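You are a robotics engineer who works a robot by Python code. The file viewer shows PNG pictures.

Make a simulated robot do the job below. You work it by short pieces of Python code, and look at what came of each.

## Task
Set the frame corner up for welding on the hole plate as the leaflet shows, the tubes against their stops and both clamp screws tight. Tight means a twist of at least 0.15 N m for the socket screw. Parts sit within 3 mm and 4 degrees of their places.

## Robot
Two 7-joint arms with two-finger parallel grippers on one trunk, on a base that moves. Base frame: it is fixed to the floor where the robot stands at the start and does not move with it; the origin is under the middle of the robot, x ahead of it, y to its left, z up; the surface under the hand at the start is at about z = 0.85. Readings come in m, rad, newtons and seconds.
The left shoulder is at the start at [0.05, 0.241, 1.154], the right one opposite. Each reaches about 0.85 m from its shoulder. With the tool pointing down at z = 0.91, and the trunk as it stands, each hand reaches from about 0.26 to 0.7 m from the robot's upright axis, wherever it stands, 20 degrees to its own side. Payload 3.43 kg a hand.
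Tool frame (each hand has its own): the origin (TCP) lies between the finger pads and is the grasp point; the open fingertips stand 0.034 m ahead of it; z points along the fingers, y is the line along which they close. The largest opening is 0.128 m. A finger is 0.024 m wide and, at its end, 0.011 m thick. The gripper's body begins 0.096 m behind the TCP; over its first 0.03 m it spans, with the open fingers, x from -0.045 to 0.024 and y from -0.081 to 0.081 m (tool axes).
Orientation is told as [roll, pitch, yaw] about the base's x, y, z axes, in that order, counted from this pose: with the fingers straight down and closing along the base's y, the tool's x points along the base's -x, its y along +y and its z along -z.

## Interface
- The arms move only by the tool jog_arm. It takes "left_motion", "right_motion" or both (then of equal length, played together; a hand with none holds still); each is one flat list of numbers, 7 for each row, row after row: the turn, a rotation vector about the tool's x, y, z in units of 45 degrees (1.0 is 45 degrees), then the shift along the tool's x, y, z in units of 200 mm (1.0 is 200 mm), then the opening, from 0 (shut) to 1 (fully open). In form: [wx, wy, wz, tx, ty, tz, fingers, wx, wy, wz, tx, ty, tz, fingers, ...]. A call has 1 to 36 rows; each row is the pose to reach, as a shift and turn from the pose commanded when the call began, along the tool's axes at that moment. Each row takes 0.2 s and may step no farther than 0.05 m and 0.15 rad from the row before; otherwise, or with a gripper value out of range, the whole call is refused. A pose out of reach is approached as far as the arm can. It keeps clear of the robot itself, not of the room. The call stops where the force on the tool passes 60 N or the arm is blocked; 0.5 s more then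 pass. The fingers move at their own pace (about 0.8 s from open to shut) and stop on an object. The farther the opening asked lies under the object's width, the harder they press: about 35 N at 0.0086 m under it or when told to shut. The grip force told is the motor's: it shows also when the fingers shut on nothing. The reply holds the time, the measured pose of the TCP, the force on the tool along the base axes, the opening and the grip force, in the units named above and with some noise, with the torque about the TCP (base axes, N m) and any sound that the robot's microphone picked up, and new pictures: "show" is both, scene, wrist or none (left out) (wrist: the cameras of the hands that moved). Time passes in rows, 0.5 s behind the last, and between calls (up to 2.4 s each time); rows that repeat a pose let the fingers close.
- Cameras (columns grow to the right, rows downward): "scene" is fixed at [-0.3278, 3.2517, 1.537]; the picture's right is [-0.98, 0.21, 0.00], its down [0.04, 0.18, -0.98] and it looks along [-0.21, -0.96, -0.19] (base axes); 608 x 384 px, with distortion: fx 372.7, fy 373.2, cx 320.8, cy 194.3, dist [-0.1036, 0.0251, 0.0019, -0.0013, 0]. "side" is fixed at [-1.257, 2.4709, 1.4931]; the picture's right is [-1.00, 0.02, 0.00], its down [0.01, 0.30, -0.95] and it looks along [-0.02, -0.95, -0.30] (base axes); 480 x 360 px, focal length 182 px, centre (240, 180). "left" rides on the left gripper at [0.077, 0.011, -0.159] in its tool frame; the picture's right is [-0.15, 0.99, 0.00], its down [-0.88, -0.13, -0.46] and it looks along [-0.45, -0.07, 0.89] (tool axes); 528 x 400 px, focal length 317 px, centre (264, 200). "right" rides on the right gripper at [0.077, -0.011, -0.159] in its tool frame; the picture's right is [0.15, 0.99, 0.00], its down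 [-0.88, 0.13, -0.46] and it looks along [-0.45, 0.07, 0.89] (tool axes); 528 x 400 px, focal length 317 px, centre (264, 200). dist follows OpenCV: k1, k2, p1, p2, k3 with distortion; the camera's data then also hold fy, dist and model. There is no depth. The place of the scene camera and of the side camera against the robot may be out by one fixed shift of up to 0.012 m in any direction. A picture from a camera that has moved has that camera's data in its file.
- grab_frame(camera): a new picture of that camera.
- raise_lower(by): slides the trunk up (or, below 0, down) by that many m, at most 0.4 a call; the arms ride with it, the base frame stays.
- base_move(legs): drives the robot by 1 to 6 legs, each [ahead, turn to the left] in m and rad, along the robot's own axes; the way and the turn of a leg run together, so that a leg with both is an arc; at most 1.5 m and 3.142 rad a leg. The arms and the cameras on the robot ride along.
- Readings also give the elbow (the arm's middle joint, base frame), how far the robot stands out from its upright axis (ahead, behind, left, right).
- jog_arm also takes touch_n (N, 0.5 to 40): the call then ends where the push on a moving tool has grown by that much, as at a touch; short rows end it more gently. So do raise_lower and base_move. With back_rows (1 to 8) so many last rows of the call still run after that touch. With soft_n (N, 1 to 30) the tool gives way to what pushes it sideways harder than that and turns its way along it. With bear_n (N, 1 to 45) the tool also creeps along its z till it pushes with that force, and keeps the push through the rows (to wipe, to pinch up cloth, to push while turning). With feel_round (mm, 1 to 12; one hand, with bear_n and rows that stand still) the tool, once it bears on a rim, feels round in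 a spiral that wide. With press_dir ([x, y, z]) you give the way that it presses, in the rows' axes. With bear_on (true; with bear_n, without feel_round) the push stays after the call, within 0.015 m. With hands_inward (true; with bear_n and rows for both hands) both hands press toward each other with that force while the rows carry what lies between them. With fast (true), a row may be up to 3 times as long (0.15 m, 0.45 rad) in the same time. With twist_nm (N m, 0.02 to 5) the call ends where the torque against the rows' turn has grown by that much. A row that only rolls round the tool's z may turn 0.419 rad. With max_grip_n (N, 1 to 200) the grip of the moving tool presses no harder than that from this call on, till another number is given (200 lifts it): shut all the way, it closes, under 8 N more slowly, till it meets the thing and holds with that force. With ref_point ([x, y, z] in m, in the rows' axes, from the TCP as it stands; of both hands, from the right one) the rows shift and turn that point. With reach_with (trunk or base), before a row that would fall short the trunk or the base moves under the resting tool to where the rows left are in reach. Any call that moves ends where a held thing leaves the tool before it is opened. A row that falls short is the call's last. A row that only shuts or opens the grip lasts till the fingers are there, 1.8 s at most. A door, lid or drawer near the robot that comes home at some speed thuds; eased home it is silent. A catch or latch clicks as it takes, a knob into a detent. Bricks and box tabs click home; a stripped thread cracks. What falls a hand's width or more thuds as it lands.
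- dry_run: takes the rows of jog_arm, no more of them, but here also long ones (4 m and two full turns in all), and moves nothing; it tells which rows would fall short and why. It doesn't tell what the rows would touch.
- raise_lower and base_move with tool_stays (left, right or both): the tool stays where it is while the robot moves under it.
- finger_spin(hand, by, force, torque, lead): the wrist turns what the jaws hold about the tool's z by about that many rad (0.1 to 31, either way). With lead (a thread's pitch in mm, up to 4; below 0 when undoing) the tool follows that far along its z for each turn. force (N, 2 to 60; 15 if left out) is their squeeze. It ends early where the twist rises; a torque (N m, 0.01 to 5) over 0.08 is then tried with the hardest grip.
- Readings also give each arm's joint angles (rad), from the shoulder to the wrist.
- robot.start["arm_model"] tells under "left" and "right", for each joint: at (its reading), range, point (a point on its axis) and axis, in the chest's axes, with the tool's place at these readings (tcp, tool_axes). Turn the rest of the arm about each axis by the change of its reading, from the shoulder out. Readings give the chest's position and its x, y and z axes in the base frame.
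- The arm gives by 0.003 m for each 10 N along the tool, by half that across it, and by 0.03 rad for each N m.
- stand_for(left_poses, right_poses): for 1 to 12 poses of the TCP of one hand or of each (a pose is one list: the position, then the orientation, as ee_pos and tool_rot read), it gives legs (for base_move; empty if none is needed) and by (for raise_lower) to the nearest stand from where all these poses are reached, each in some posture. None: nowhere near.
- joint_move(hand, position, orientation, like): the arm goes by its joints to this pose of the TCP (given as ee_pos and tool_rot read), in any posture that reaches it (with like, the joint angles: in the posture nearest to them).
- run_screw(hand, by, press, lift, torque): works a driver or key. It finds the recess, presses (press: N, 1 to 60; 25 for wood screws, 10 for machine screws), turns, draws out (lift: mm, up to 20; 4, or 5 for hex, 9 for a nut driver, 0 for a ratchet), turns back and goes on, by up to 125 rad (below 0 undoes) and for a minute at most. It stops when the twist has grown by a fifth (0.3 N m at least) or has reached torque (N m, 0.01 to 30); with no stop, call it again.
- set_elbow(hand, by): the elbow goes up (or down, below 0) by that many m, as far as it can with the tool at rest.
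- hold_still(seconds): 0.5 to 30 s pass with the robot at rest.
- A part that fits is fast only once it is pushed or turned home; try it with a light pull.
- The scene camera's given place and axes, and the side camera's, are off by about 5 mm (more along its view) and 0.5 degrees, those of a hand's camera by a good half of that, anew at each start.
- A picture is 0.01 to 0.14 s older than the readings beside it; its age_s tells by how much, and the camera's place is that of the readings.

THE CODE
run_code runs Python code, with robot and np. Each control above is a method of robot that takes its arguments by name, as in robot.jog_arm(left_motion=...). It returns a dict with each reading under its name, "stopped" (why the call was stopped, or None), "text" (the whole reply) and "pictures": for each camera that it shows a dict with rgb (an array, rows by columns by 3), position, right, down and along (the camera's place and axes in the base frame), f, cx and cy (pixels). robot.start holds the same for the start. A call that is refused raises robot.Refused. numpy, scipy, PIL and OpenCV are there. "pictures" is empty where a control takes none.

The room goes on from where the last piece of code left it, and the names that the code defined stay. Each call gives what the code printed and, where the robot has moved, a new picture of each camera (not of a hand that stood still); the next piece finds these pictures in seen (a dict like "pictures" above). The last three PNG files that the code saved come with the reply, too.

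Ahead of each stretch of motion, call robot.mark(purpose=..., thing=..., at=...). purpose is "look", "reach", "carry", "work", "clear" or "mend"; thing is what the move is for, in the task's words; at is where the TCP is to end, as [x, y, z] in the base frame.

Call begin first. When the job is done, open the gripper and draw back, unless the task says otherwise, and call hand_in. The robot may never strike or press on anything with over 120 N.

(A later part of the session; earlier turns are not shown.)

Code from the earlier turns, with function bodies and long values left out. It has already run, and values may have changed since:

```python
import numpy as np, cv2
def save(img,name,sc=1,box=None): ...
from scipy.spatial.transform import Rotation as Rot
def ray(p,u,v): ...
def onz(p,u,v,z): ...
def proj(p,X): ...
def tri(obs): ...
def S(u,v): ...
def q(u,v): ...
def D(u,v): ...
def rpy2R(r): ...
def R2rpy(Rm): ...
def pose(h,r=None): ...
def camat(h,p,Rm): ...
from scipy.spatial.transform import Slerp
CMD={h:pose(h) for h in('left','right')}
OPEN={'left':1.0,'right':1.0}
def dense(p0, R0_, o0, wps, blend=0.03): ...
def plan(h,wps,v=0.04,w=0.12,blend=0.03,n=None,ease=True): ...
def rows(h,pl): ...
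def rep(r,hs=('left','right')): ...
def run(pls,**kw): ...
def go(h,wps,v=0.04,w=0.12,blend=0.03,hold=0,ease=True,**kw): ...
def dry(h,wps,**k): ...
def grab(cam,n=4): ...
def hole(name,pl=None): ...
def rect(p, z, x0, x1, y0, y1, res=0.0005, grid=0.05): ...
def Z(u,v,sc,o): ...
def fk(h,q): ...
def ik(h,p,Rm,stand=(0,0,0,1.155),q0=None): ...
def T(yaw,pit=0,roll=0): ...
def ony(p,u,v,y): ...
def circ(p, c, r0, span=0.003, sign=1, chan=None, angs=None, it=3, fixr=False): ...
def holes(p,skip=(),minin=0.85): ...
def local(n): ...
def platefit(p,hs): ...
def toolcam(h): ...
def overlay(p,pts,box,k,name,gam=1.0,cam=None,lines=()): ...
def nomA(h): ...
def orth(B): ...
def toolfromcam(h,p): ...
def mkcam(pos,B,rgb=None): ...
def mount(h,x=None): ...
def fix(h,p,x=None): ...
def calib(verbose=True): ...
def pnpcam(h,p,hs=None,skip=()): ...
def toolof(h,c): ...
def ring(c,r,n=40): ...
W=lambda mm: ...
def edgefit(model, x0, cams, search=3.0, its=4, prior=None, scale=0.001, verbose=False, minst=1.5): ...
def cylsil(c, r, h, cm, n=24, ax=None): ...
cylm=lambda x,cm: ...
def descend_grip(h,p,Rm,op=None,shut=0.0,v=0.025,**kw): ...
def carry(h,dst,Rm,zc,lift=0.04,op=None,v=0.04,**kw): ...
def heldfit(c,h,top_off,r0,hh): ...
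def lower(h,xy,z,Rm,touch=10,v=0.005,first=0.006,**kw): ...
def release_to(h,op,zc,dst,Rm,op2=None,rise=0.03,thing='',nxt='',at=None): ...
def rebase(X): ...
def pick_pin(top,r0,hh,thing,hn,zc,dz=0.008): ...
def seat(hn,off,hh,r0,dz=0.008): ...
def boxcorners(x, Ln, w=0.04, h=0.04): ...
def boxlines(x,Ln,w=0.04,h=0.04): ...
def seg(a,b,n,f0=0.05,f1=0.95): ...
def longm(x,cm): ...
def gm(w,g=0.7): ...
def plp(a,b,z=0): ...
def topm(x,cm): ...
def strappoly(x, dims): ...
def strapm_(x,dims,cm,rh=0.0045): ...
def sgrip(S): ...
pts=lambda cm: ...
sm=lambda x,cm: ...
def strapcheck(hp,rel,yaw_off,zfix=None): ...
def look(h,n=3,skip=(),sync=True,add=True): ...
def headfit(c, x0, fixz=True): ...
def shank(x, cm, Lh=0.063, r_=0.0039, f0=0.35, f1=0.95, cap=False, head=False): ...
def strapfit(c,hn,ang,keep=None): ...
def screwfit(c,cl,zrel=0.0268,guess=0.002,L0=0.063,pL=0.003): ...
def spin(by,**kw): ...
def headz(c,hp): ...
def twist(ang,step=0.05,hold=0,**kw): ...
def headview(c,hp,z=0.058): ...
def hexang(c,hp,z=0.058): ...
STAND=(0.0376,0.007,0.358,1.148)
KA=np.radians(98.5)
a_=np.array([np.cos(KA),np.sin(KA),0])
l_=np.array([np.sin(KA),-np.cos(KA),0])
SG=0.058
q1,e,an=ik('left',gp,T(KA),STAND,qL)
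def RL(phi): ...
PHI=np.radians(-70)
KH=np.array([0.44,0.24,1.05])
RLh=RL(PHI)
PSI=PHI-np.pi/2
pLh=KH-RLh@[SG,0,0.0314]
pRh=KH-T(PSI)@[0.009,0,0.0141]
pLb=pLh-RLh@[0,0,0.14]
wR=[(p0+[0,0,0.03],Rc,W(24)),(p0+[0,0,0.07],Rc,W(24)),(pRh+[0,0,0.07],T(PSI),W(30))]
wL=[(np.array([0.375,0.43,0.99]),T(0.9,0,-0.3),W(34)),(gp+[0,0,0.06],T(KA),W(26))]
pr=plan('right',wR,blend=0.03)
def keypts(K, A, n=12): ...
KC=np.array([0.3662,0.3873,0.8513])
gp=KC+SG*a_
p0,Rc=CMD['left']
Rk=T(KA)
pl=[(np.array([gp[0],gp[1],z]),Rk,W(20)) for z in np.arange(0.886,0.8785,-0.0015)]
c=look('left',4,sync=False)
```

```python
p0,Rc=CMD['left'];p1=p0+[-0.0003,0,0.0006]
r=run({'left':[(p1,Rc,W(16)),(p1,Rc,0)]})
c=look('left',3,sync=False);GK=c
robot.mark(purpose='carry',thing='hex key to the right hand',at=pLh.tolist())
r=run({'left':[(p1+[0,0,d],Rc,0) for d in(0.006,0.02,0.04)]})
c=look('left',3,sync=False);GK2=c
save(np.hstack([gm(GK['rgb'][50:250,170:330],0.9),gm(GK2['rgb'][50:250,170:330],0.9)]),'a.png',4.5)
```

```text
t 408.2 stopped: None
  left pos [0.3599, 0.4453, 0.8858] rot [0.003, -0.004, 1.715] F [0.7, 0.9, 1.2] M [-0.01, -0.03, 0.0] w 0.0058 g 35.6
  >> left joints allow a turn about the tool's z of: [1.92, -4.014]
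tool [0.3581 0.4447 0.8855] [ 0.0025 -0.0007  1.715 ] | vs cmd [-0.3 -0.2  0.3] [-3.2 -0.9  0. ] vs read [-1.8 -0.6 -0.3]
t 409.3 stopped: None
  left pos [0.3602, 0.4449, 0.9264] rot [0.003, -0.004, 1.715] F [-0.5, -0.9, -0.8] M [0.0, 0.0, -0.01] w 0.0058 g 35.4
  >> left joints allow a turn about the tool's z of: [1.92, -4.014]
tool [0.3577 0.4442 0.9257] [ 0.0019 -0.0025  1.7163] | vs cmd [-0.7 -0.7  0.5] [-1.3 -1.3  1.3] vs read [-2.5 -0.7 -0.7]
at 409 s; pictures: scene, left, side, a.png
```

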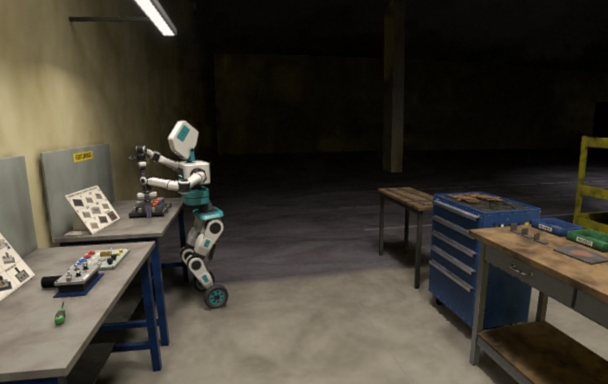

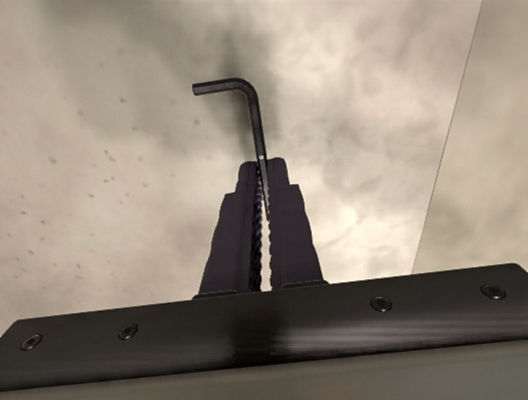

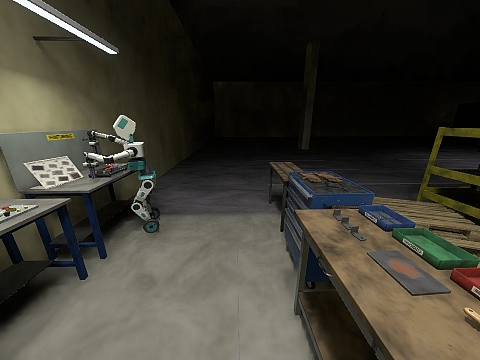

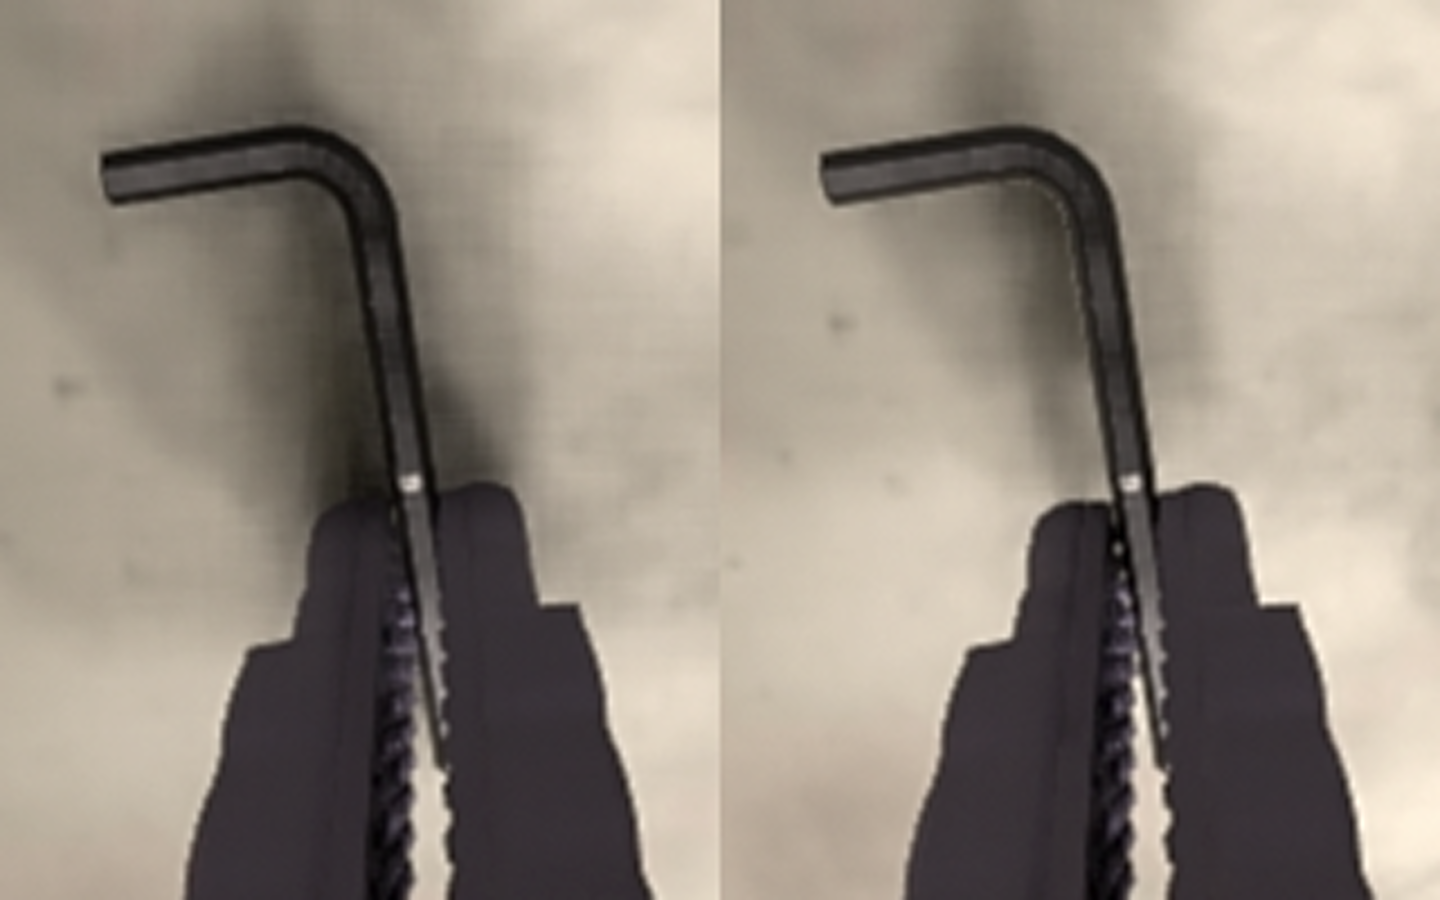

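```python
pLh=KH-RLh@[SG,0,0.034]
p0,Rc=CMD['left']
Rmid=Slerp([0,1],Rot.from_matrix([Rc,RLh]))(0.55).as_matrix()
wL=[(np.array([0.355,0.37,1.02]),Rmid,0),(pLh,RLh,0)]
pl=plan('left',wL,blend=0.08,w=0.11)
d_=robot.dry_run(left_motion=rows('left',pl));print(len(pl),d_['text'])
assert 'every row' in d_['text']
r=run({'left':pl});print(r['left_elbow'],r['left_joint angles'])
cl=look('left',4);cr=look('right',4)
aL,RmL=cl['tool']
Kw=aL+RmL@[SG,0,0.034];Aw=(-RmL[:,0],-RmL[:,1]);print(Kw,Aw)
overlay(cl,keypts(Kw,Aw),(150,0,400,250),4,'a.png',0.7);overlay(cr,keypts(Kw,Aw),(150,50,400,280),4,'b.png',0.7)
```

```text
22 every row is in reach
t 414.1 stopped: None
  left pos [0.3754, 0.2535, 1.0478] rot [1.574, 0.0, -2.79] F [0.0, 0.3, 0.1] M [-0.01, -0.03, 0.03] w 0.0058 g 34.9
  >> left joints allow a turn about the tool's z of: [3.665, -3.665]
[0.0066, 0.5515, 1.0721] [0.86, 1.178, -1.061, 1.911, -0.237, 0.904, -0.084]
tool [0.3741 0.2529 1.0488] [ 1.5742  0.0009 -2.7903] | vs cmd [ 0.2  0.7 -1.2] [-2.9 -2.   2.3] vs read [-1.3 -0.6  1. ]
pnp 10 [-2.4 -1.5 -1.  -0.5  2.3  0.2]
tool [0.4294 0.2383 1.1345] [ 0.0092  0.0008 -2.785 ] | vs cmd [ 0.1 -0.   0.1] [-6.3 -3.   6. ] vs read [ 0.3 -1.1 -0.3]
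[0.4403 0.2409 1.0489] (array([-0.9389, -0.3442, -0.0009]), array([ 0.002 , -0.0029, -1.    ]))
at 414 s; pictures: scene, left, side, a.png, b.png
```

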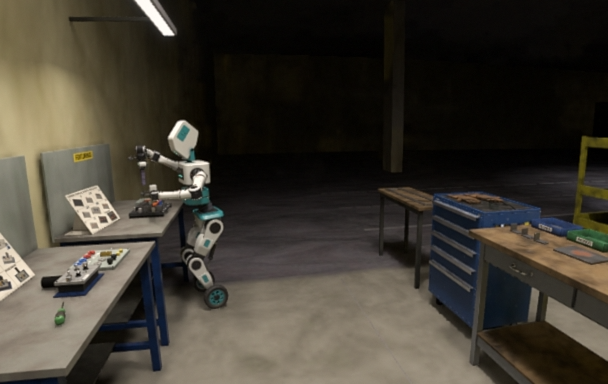

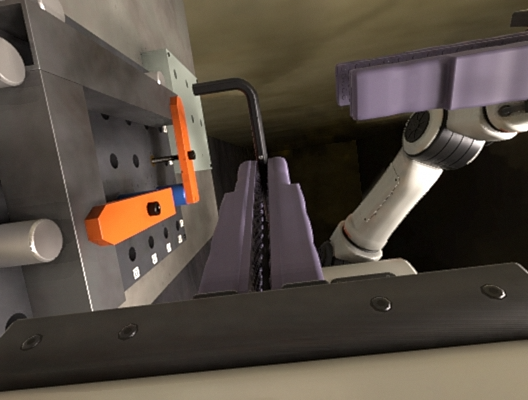

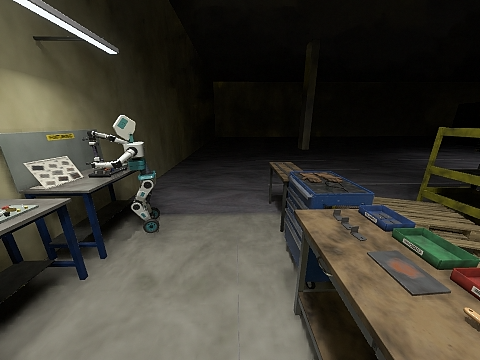

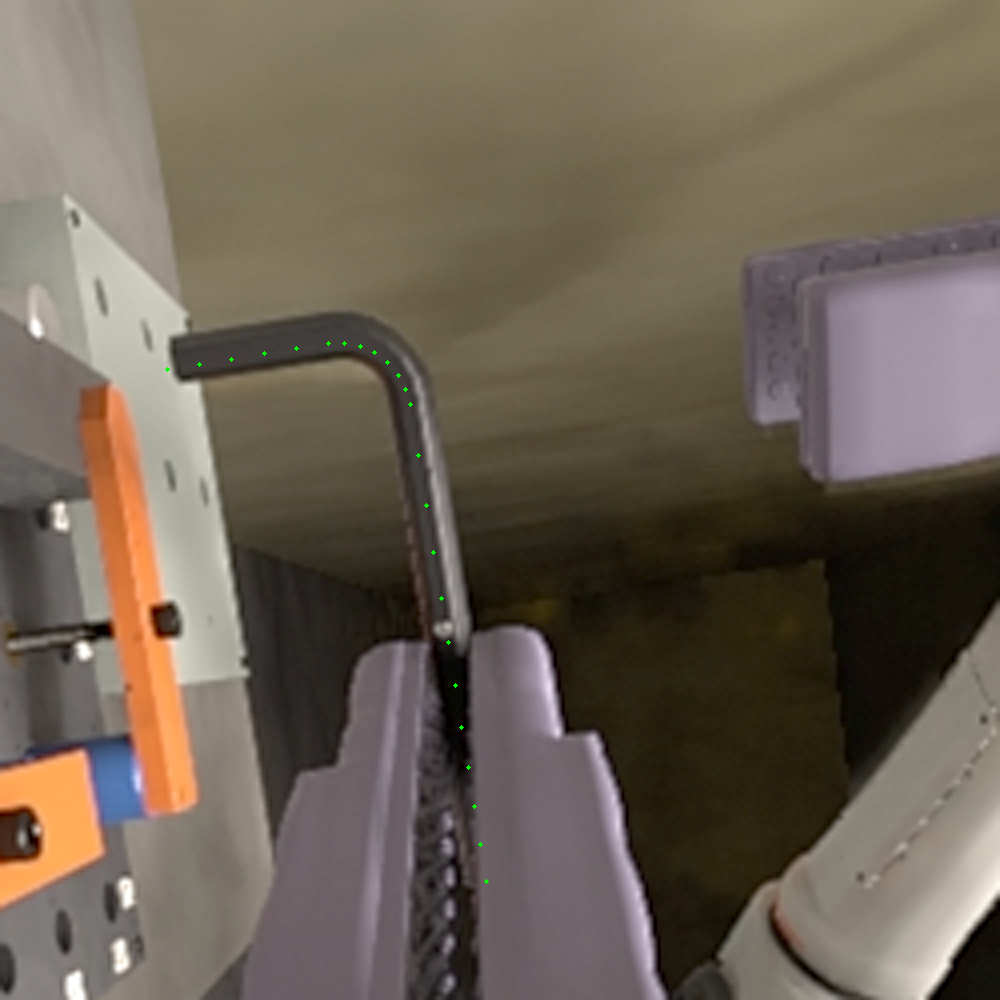

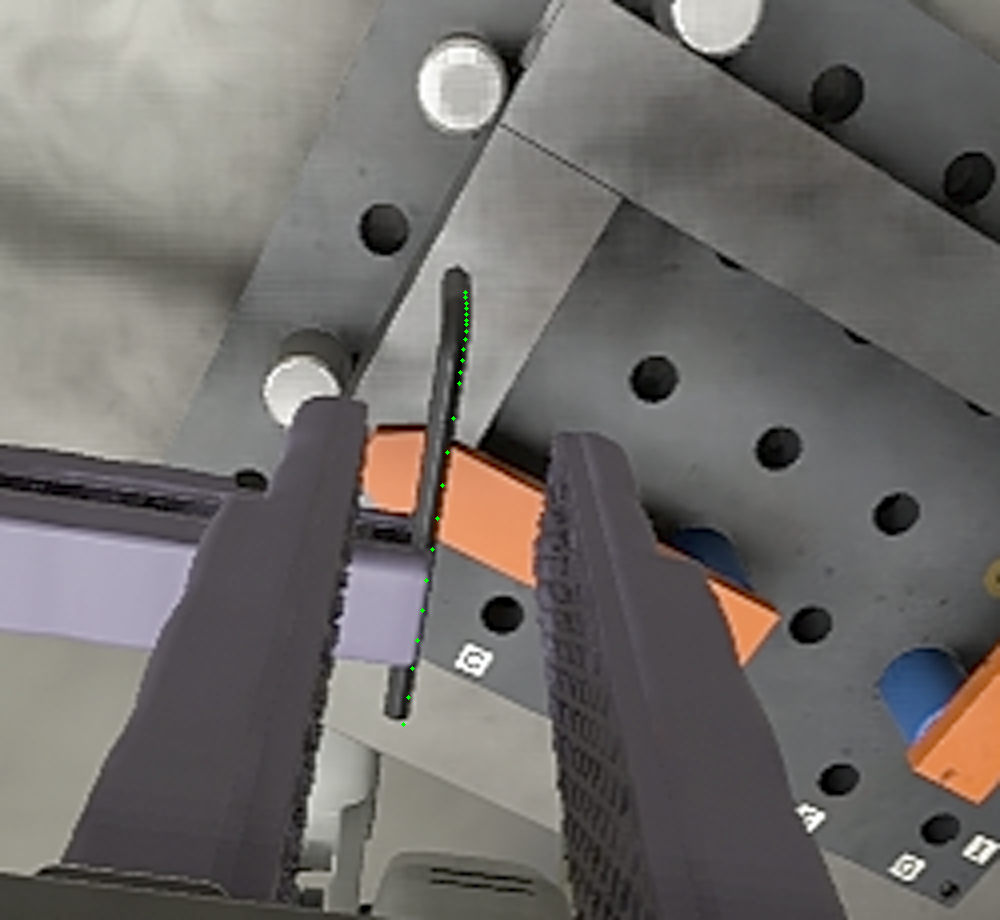

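```python
def keysil(K,a,l,cm,parts=('long','bend','leg','tip'),smax=0.042,r_=0.003,Ll=0.033,leg0=0.011):
    Rb=0.010;X=[];Tn=[]
    def add(p_,u):
        n_=np.cross(u,p_-cm['position']);n_/=np.linalg.norm(n_)
        for sg in(-1,1): X.append(p_+sg*r_*n_);Tn.append(u)
    if 'long' in parts:
        for t in np.linspace(0.011,smax,14): add(K+a*t,a)
    if 'bend' in parts:
        for t in np.linspace(0.1,np.pi/2-0.1,6): add(K+Rb*(a+l)-Rb*(l*np.cos(t)+a*np.sin(t)),l*np.sin(t)-a*np.cos(t))
    if 'leg' in parts:
        for t in np.linspace(leg0,Ll-0.002,12): add(K+l*t,l)
    if 'tip' in parts:
        p_=K+l*Ll;e2=np.cross(l,p_-cm['position']);e2/=np.linalg.norm(e2);e1=np.cross(e2,l)
        if (p_-cm['position'])@l>0: e1=e1*(-1 if e1@(p_-cm['position'])>0 else 1)
        else: e1=e1*(1 if e1@(p_-cm['position'])>0 else -1)
        for t in np.linspace(-0.8,0.8,8): X.append(p_+r_*(np.cos(t)*e1+np.sin(t)*e2));Tn.append(-np.sin(t)*e1+np.cos(t)*e2)
    return np.array(X),np.array(Tn)
def keypose(y,K0,a0,l0):
    Rr=Rot.from_rotvec(y[3:6]);return K0+y[:3],Rr.apply(a0),Rr.apply(l0)
zL=RmL[:,2]
def mk(y,cm):
    K,a,l=keypose(y,Kw,*Aw)
    if cm is cr: return keysil(K+y[6:9],a,l,cm,r_=y[9],Ll=y[10],smax=0.040)
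    return keysil(K,a,l,cm,r_=y[9],Ll=y[10],smax=0.035)
y,e,n=edgefit(mk,[0,0,0,0,0,0,0.001,0.002,0,0.003,0.033],[cl,cr],prior=[0.001]*3+[0.05]*3+[0.002]*3+[0.0005,0.001],search=3,its=6);print(y,e,n)
K,a,l=keypose(y,Kw,*Aw);aR,RmR=cr['tool'];print('K(L view)',K,'K(R view)',K+y[6:9],a,l)
print('in R tool',RmR.T@(K+y[6:9]-aR),RmR.T@a,RmR.T@l);print('in L tool',RmL.T@(K-aL),RmL.T@a,RmL.T@l)
overlay(cl,mk(y,cl)[0],(180,60,300,170),8,'a.png',0.7);overlay(cr,mk(y,cr)[0],(225,105,305,185),11,'b.png',0.7)
```

```text
[ 0.0009  0.0005  0.0004  0.0068  0.0046  0.0039 -0.0012  0.0015 -0.009   0.0031  0.0323] 0.11908607022172055 155
K(L view) [0.4412 0.2414 1.0493] K(R view) [0.44   0.2429 1.0403] [-0.9375 -0.3479  0.0011] [-0.0026  0.0039 -1.    ]
in R tool [ 0.0114 -0.0014  0.0941] [-1.     -0.0013 -0.0019] [-0.0019 -0.0138  0.9999]
in L tool [0.0591 0.0004 0.0339] [-1.     0.002  0.004] [-0.002 -1.    -0.008]
at 414 s; pictures: a.png, b.png
```

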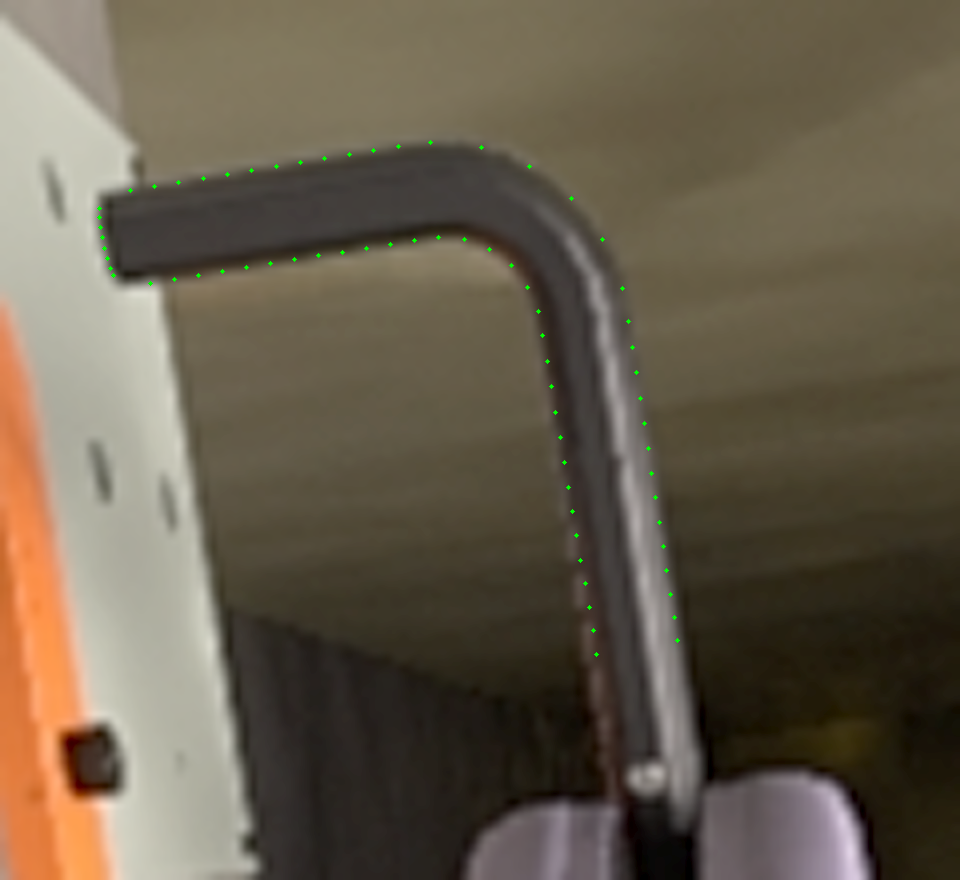

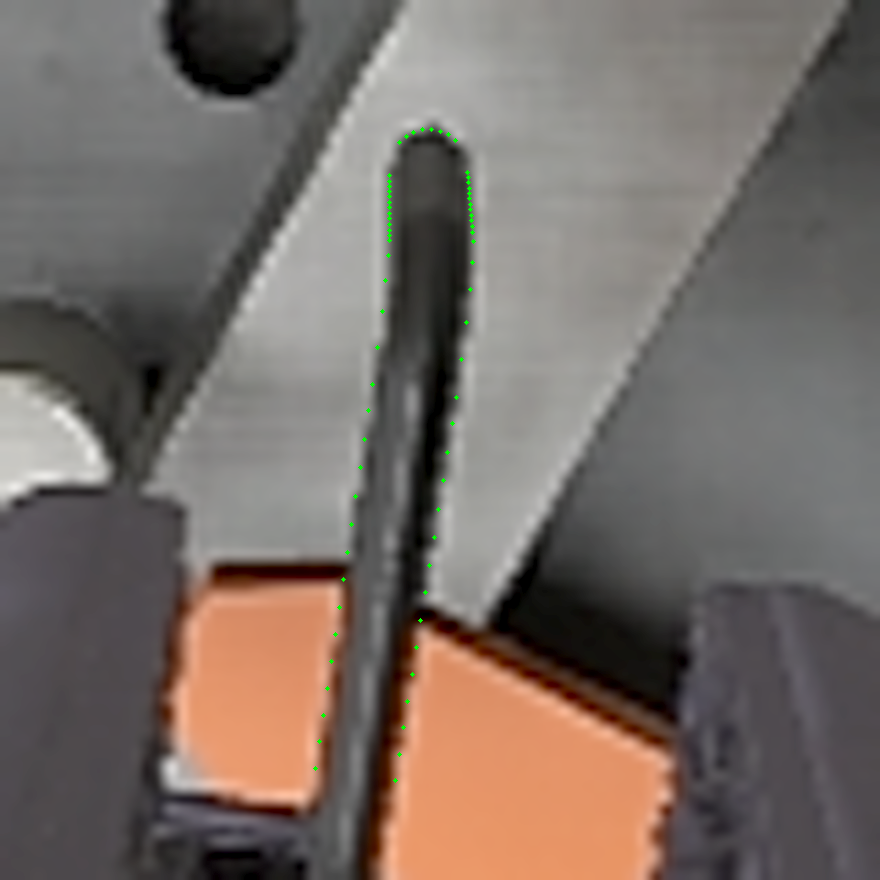

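```python
Kr=aR+RmR@[0.0137,-0.0017,0.0851]
psi=np.arctan2(a[1],a[0]);RRh=T(psi);print(psi,Kr)
KREL=np.array([0.009,0,0.015])
CMD['right']=(aR,Rot.from_rotvec(Rot.from_matrix(RmR@CMD['right'][1].T).as_rotvec()*0.7).as_matrix()@CMD['right'][1])
g=Kr-RRh@KREL
robot.mark(purpose='reach',thing='hex key',at=g.tolist())
r=go('right',[(np.array([g[0],g[1],g[2]+0.04]),RRh,W(24)),(g,RRh,W(20))],v=0.022,blend=0.02)
cl=look('left',4,sync=False);cr=look('right',4)
aR,RmR=cr['tool'];aL,RmL=cl['tool']
Kw=aL+RmL@[0.0591,0.0004,0.0339]
print('K in R tool by L pose',RmR.T@(Kw-aR))
Kt=aR+RmR@KREL
overlay(cl,[],(170,30,370,200),5,'a.png',0.7);overlay(cr,keysil(Kt,-RmR[:,0],RmR[:,2],cr,Ll=0.0323,smax=0.04)[0],(215,120,315,250),8,'b.png',0.7)
```

```text
-2.7863075124020695 [0.442  0.244  1.0494]
t 415.7 stopped: None
  right pos [0.4334, 0.2423, 1.0651] rot [0.004, 0.0, -2.784] F [-0.2, 0.7, 0.6] M [0.02, 0.02, 0.01] w 0.0198 g 0.0
  >> right joints allow a turn about the tool's z of: [1.92, -4.189]
pnp 6 [ 0.2  2.4 -2.3 -1.4  1.   0.3]
tool [0.3744 0.255  1.047 ] [ 1.5746  0.0007 -2.791 ] | vs cmd [ 0.3  2.1 -1.8] [-2.6 -1.4  0.9] vs read [-1.1  1.9 -1.1]
pnp 9 [-1.5 -0.7  0.7 -1.1  1.6 -0.5]
tool [0.4336 0.2415 1.0641] [ 0.004  -0.0007 -2.7844] | vs cmd [ 0.1  0.7 -0.2] [-4.  -0.7  1.9] vs read [ 0.2 -0.8 -1. ]
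K in R tool by L pose [0.0081 0.0009 0.0166]
at 416 s; pictures: scene, right, side, a.png, b.png
```

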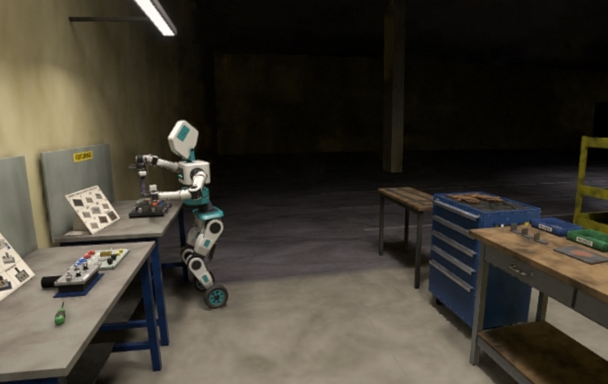

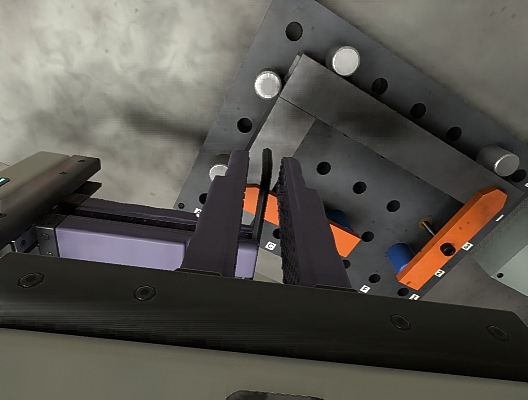

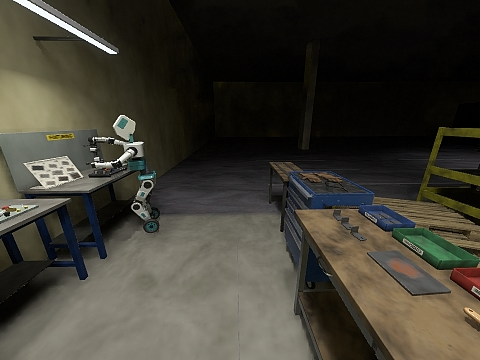

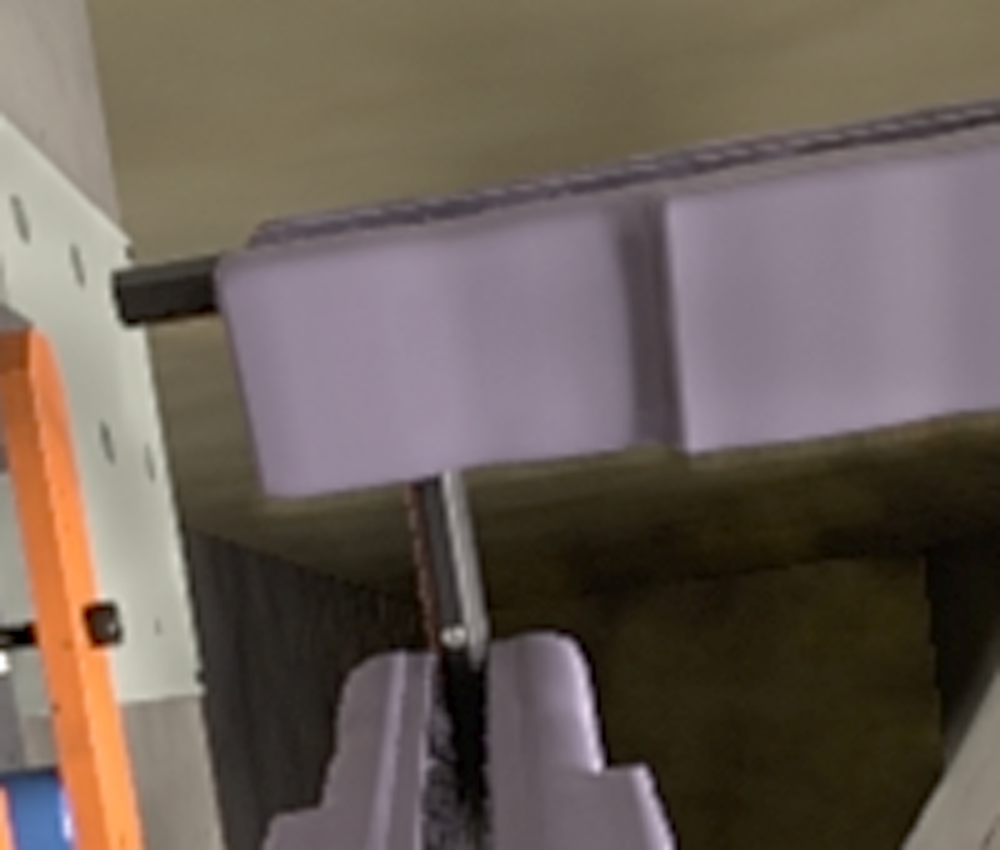

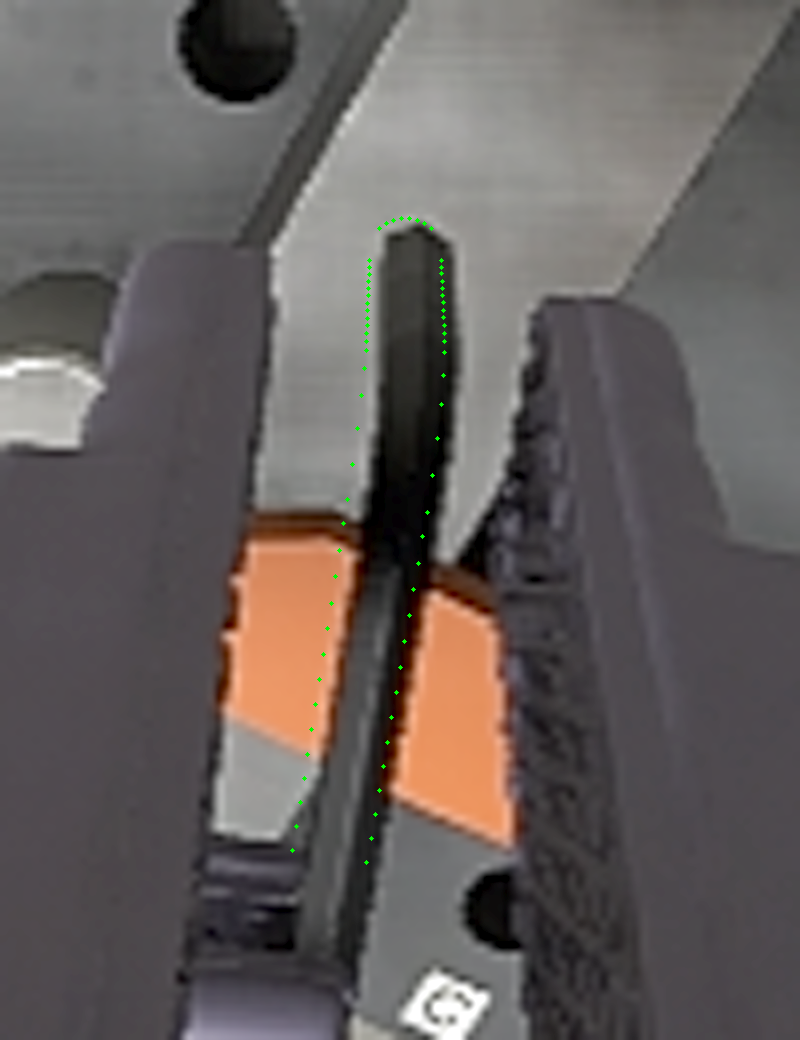

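```python
p0,Rc=CMD['right'];p1=p0+Rc@[0,0.0007,0]
r=run({'right':[(p1,Rc,W(16)),(p1,Rc,0)]})
print('left F',r['left_force'],r['left_moment'])
assert 0.003<r['right_width']<0.008
HANDR=(p1,Rc);HANDL=CMD['left']
ch=look('left',3,sync=False,add=False);HAND0=(toolfromcam('left',ch['raw']),toolfromcam('right',grab('right',1)))
p0,Rl_=CMD['left'];pLb=p0-Rl_@[0,0,0.14]
robot.mark(purpose='clear',thing='hex key',at=pLb.tolist())
OPEN['left']=W(26)
pl=[(p0,Rl_,W(26))]+plan('left',[(pLb,Rl_,W(26))],v=0.035)
r=run({'left':pl})
cl=look('left',4);cr=look('right',4)
aR,RmR=cr['tool'];Kw=aR+RmR@[0.0085,0,0.016];Aw=(-RmR[:,0],RmR[:,2])
def mk(y,cm):
    K,a,l=keypose(y,Kw,*Aw)
    if cm is cr: return keysil(K,a,l,cm,r_=0.003,Ll=0.0323,parts=('leg','tip'),leg0=0.022)
    X1=keysil(K+y[6:9],a,l,cm,r_=0.0031,Ll=0.0323,parts=('leg','tip'),leg0=0.023)
    X2=keysil(K+y[6:9]+a*0.02,a,l,cm,r_=0.0031,parts=('long',),smax=0.06)
    return np.vstack([X1[0],X2[0]]),np.vstack([X1[1],X2[1]])
overlay(cl,mk(np.zeros(9),cl)[0],(160,20,340,200),5,'a.png',0.7);overlay(cr,mk(np.zeros(9),cr)[0],(225,120,305,220),9,'b.png',0.7)
```

```text
t 416.5 stopped: None
  right pos [0.4336, 0.2399, 1.0646] rot [0.004, 0.0, -2.784] F [0.2, -0.3, -0.3] M [0.0, -0.01, 0.01] w 0.0054 g 35.3
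  >> right joints allow a turn about the tool's z of: [1.92, -4.189]
left F [-0.5, 1.3, -0.1] [0.01, 0.01, -0.02]
pnp 6 [ 0.2  2.5 -2.8 -2.3  1.1  0.1]
tool [0.3744 0.2551 1.0468] [ 1.5765  0.0003 -2.7915] | vs cmd [ 0.3  2.3 -2. ] [-4.5 -1.7  0.5] vs read [-1.   1.8 -1.4]
t 418.8 stopped: None
  left pos [0.3232, 0.386, 1.0473] rot [1.572, 0.0, -2.788] F [0.1, -0.3, -0.8] M [0.01, 0.02, 0.04] w 0.0254 g 0.1
  >> left joints allow a turn about the tool's z of: [3.665, -3.316]
tool [0.3248 0.3858 1.0483] [ 1.5731  0.0038 -2.7881] | vs cmd [-1.3  1.5 -0.4] [-0.2 -3.9  3.9] vs read [ 1.6 -0.2  1. ]
pnp 12 [-1.8 -1.4 -0.5 -0.1  0.3 -1.2]
tool [0.433  0.2407 1.0641] [ 0.0039  0.0003 -2.7843] | vs cmd [-0.8 -0.1 -0.1] [-2.5 -1.5  1.6] vs read [-0.6  0.8 -0.5]
at 419 s; pictures: scene, right, left, side, a.png, b.png
```

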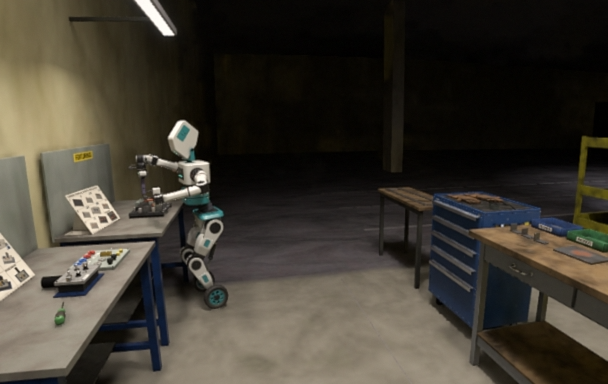

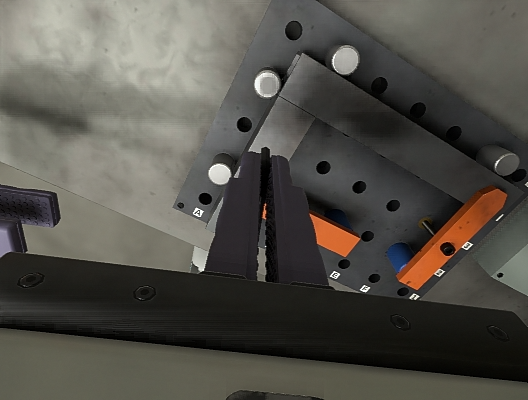

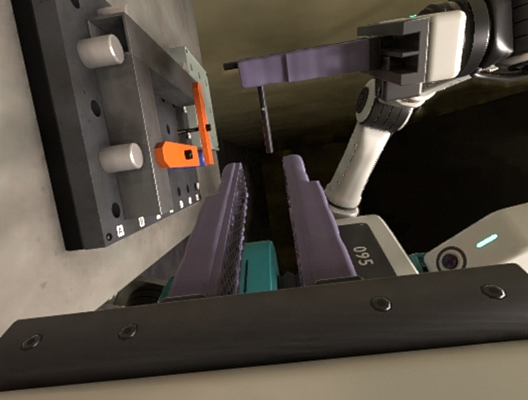

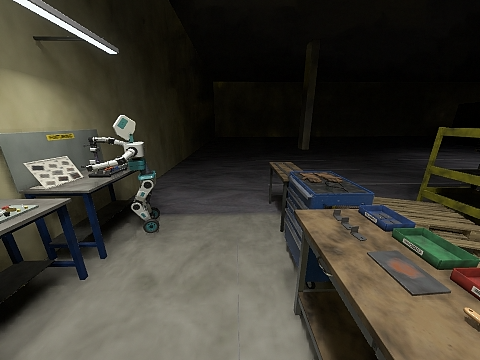

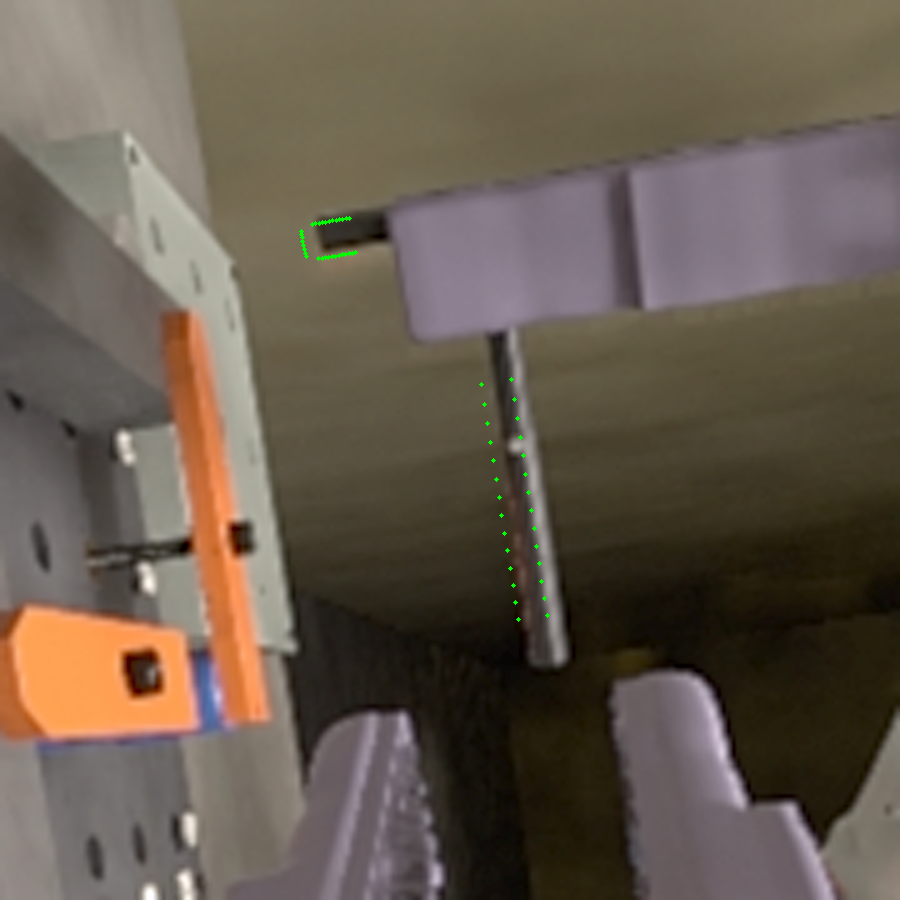

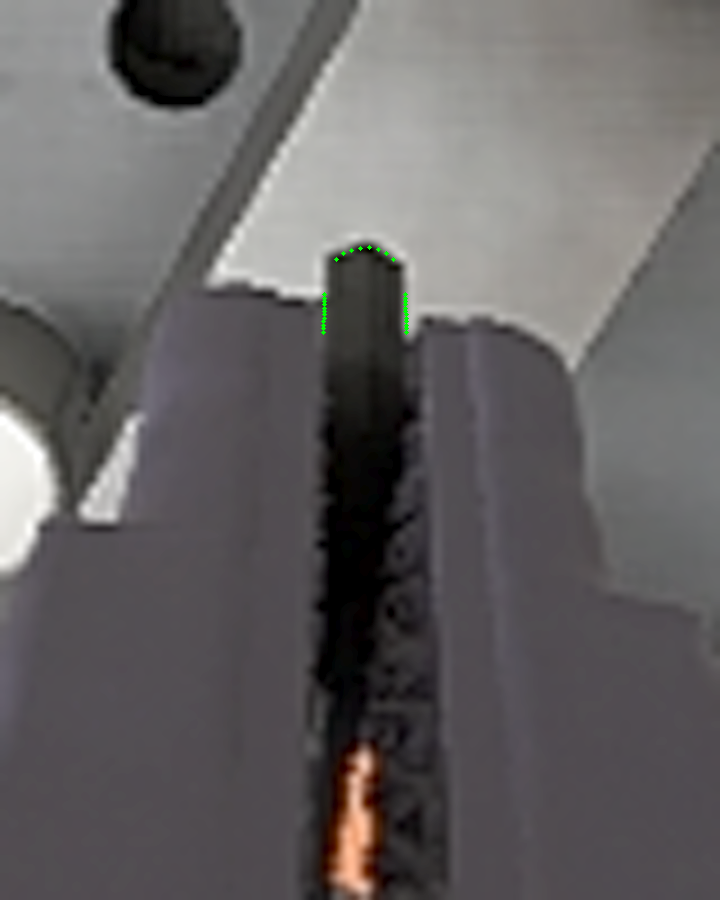

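```python
KT=np.array([0.0085,0.0,0.0483])
hp=hole('C2');top=hp+[0,0,0.058]
ps=-2.2
def tcp_for(tip,ps): return np.array(tip)-T(ps)@KT
robot.mark(purpose='carry',thing='hex key to the clamp screw at C2',at=tcp_for(top,ps).tolist())
r=go('right',[(tcp_for(top+[0,0,0.05],ps),T(ps),0),(tcp_for(top+[0,0,0.026],ps),T(ps),0)],blend=0.04)
cr=look('right',12);cl=look('left',4,sync=False)
aR,RmR=cr['tool'];print('tip rel head',(aR+RmR@KT-top)*1000)
print(hexang(cr,hp))
w=rect(cr,top[2],hp[0]-0.009,hp[0]+0.009,hp[1]-0.009,hp[1]+0.009,0.00003,0).astype(float)
save(np.clip(w*3,0,255).astype(np.uint8),'a.png')
overlay(cr,[],(225,110,305,190),9,'b.png',0.6,lines=[ring(top,0.0064),ring(aR+RmR@KT,0.003)])
overlay(cl,[],(160,110,260,190),10,'c.png',0.6,lines=[ring(top,0.0064),ring(aR+RmR@KT,0.003)])
```

```text
t 420.7 stopped: None
  right pos [0.3654, 0.1489, 1.0224] rot [-0.007, 0.001, -2.197] F [0.4, -0.5, -0.5] M [0.0, 0.01, 0.0] w 0.0054 g 34.9
  >> right joints allow a turn about the tool's z of: [2.793, -4.014]
pnp 6 [-0.5 -1.3 -0.9 -0.7  0.2  0.5]
tool [0.3651 0.149  1.0207] [-0.0052  0.001  -2.1977] | vs cmd [ 0.8 -0.3  0.2] [3.8 3.6 2.3] vs read [-0.3  0.1 -1.7]
tool [0.3246 0.3861 1.0483] [ 1.573   0.0036 -2.7886] | vs cmd [-0.2  0.3 -0. ] [-0.  -2.7  2.4] vs read [ 1.6 -0.2  1. ]
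tip rel head [ 0.6441 -0.104  26.1802]
(np.float64(56.5227526236722), np.float64(0.38629631967798256), np.float64(8.283080869493858))
at 421 s; pictures: scene, right, side, a.png, b.png, c.png
```

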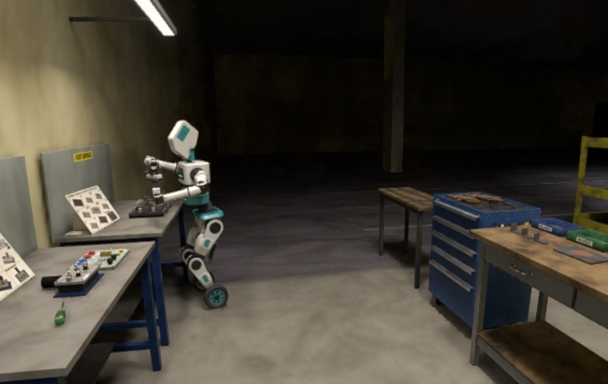

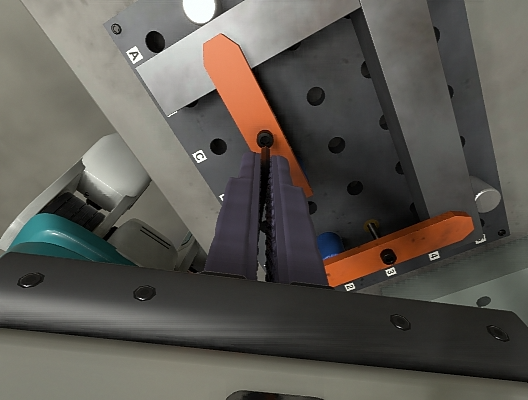

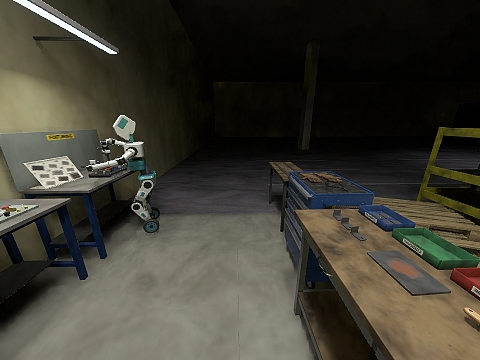

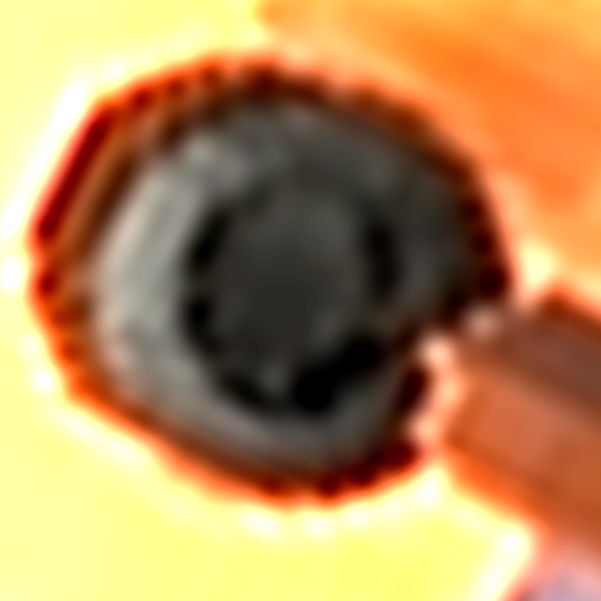

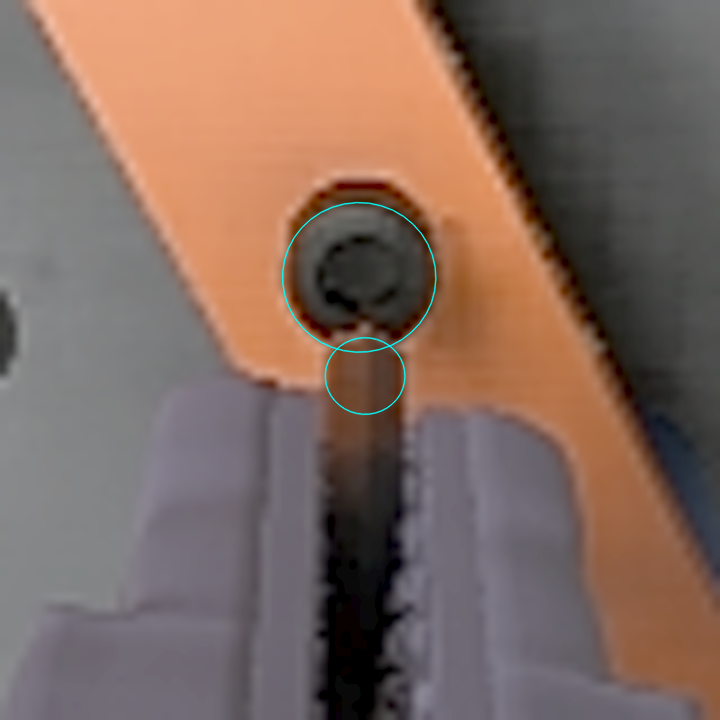

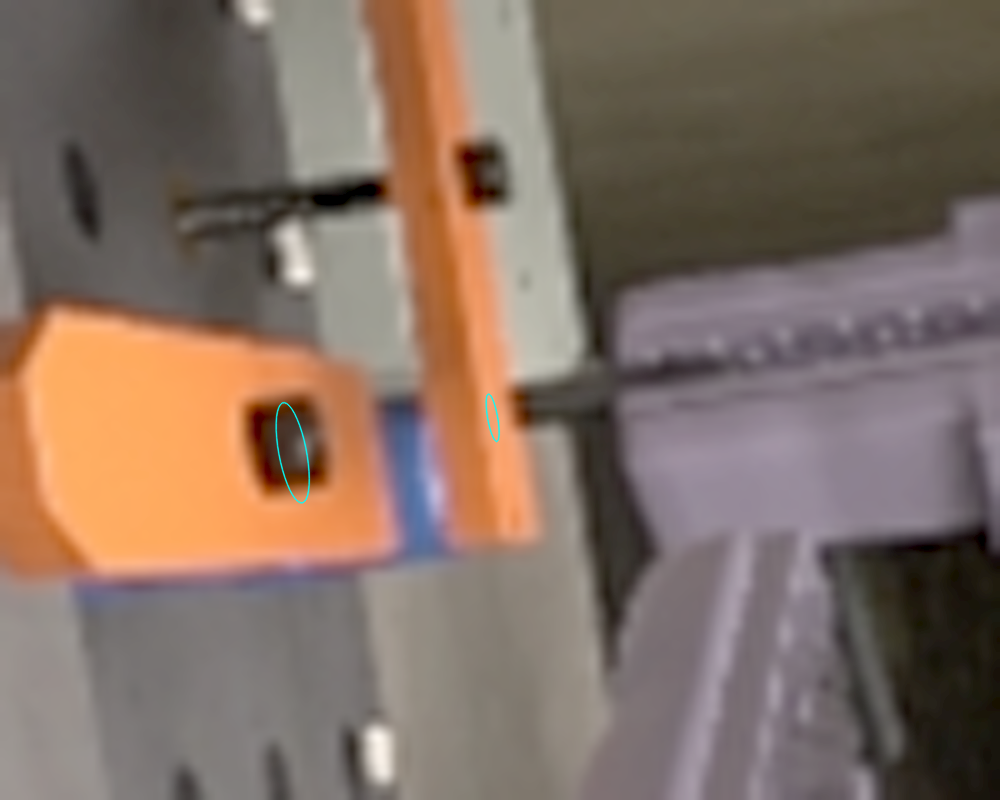

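```python
KT=np.array([0.009,0.0,0.047])
ps=np.radians(-120.0)
r=go('right',[(tcp_for(top+[0,0,0.002],ps),T(ps),0)],v=0.01)
cr=look('right',4);cl=look('left',4,sync=False)
aR,RmR=cr['tool'];print('tip rel head',(aR+RmR@KT-top)*1000)
overlay(cr,[],(235,120,295,180),12,'b.png',0.6,lines=[ring(top,0.0064),ring(aR+RmR@KT,0.003)])
overlay(cl,[],(170,135,220,175),18,'c.png',0.6,lines=[ring(top,0.0064),ring(aR+RmR@KT,0.003)])
```

```text
t 421.8 stopped: None
  right pos [0.3643, 0.1478, 0.9964] rot [-0.001, 0.003, -2.097] F [0.4, -0.1, 1.3] M [0.03, 0.0, -0.02] w 0.0054 g 35.6
  >> right joints allow a turn about the tool's z of: [2.967, -3.84]
pnp 6 [ 0.1 -1.7  0.9 -1.2 -0.2 -7.9]
tool [0.3646 0.1478 0.9964] [-0.0011  0.0014 -2.1046] | vs cmd [-0.2 -0.5  1.2] [  1.8   0.2 -10.2] vs read [0.3 0.  0. ]
tool [0.3246 0.3862 1.0484] [ 1.573   0.0038 -2.7884] | vs cmd [-0.3  0.4  0.1] [ 0.1 -2.9  2.6] vs read [ 1.7 -0.2  1. ]
tip rel head [-0.118  -0.5023  3.1715]
at 422 s; pictures: scene, right, side, b.png, c.png
```

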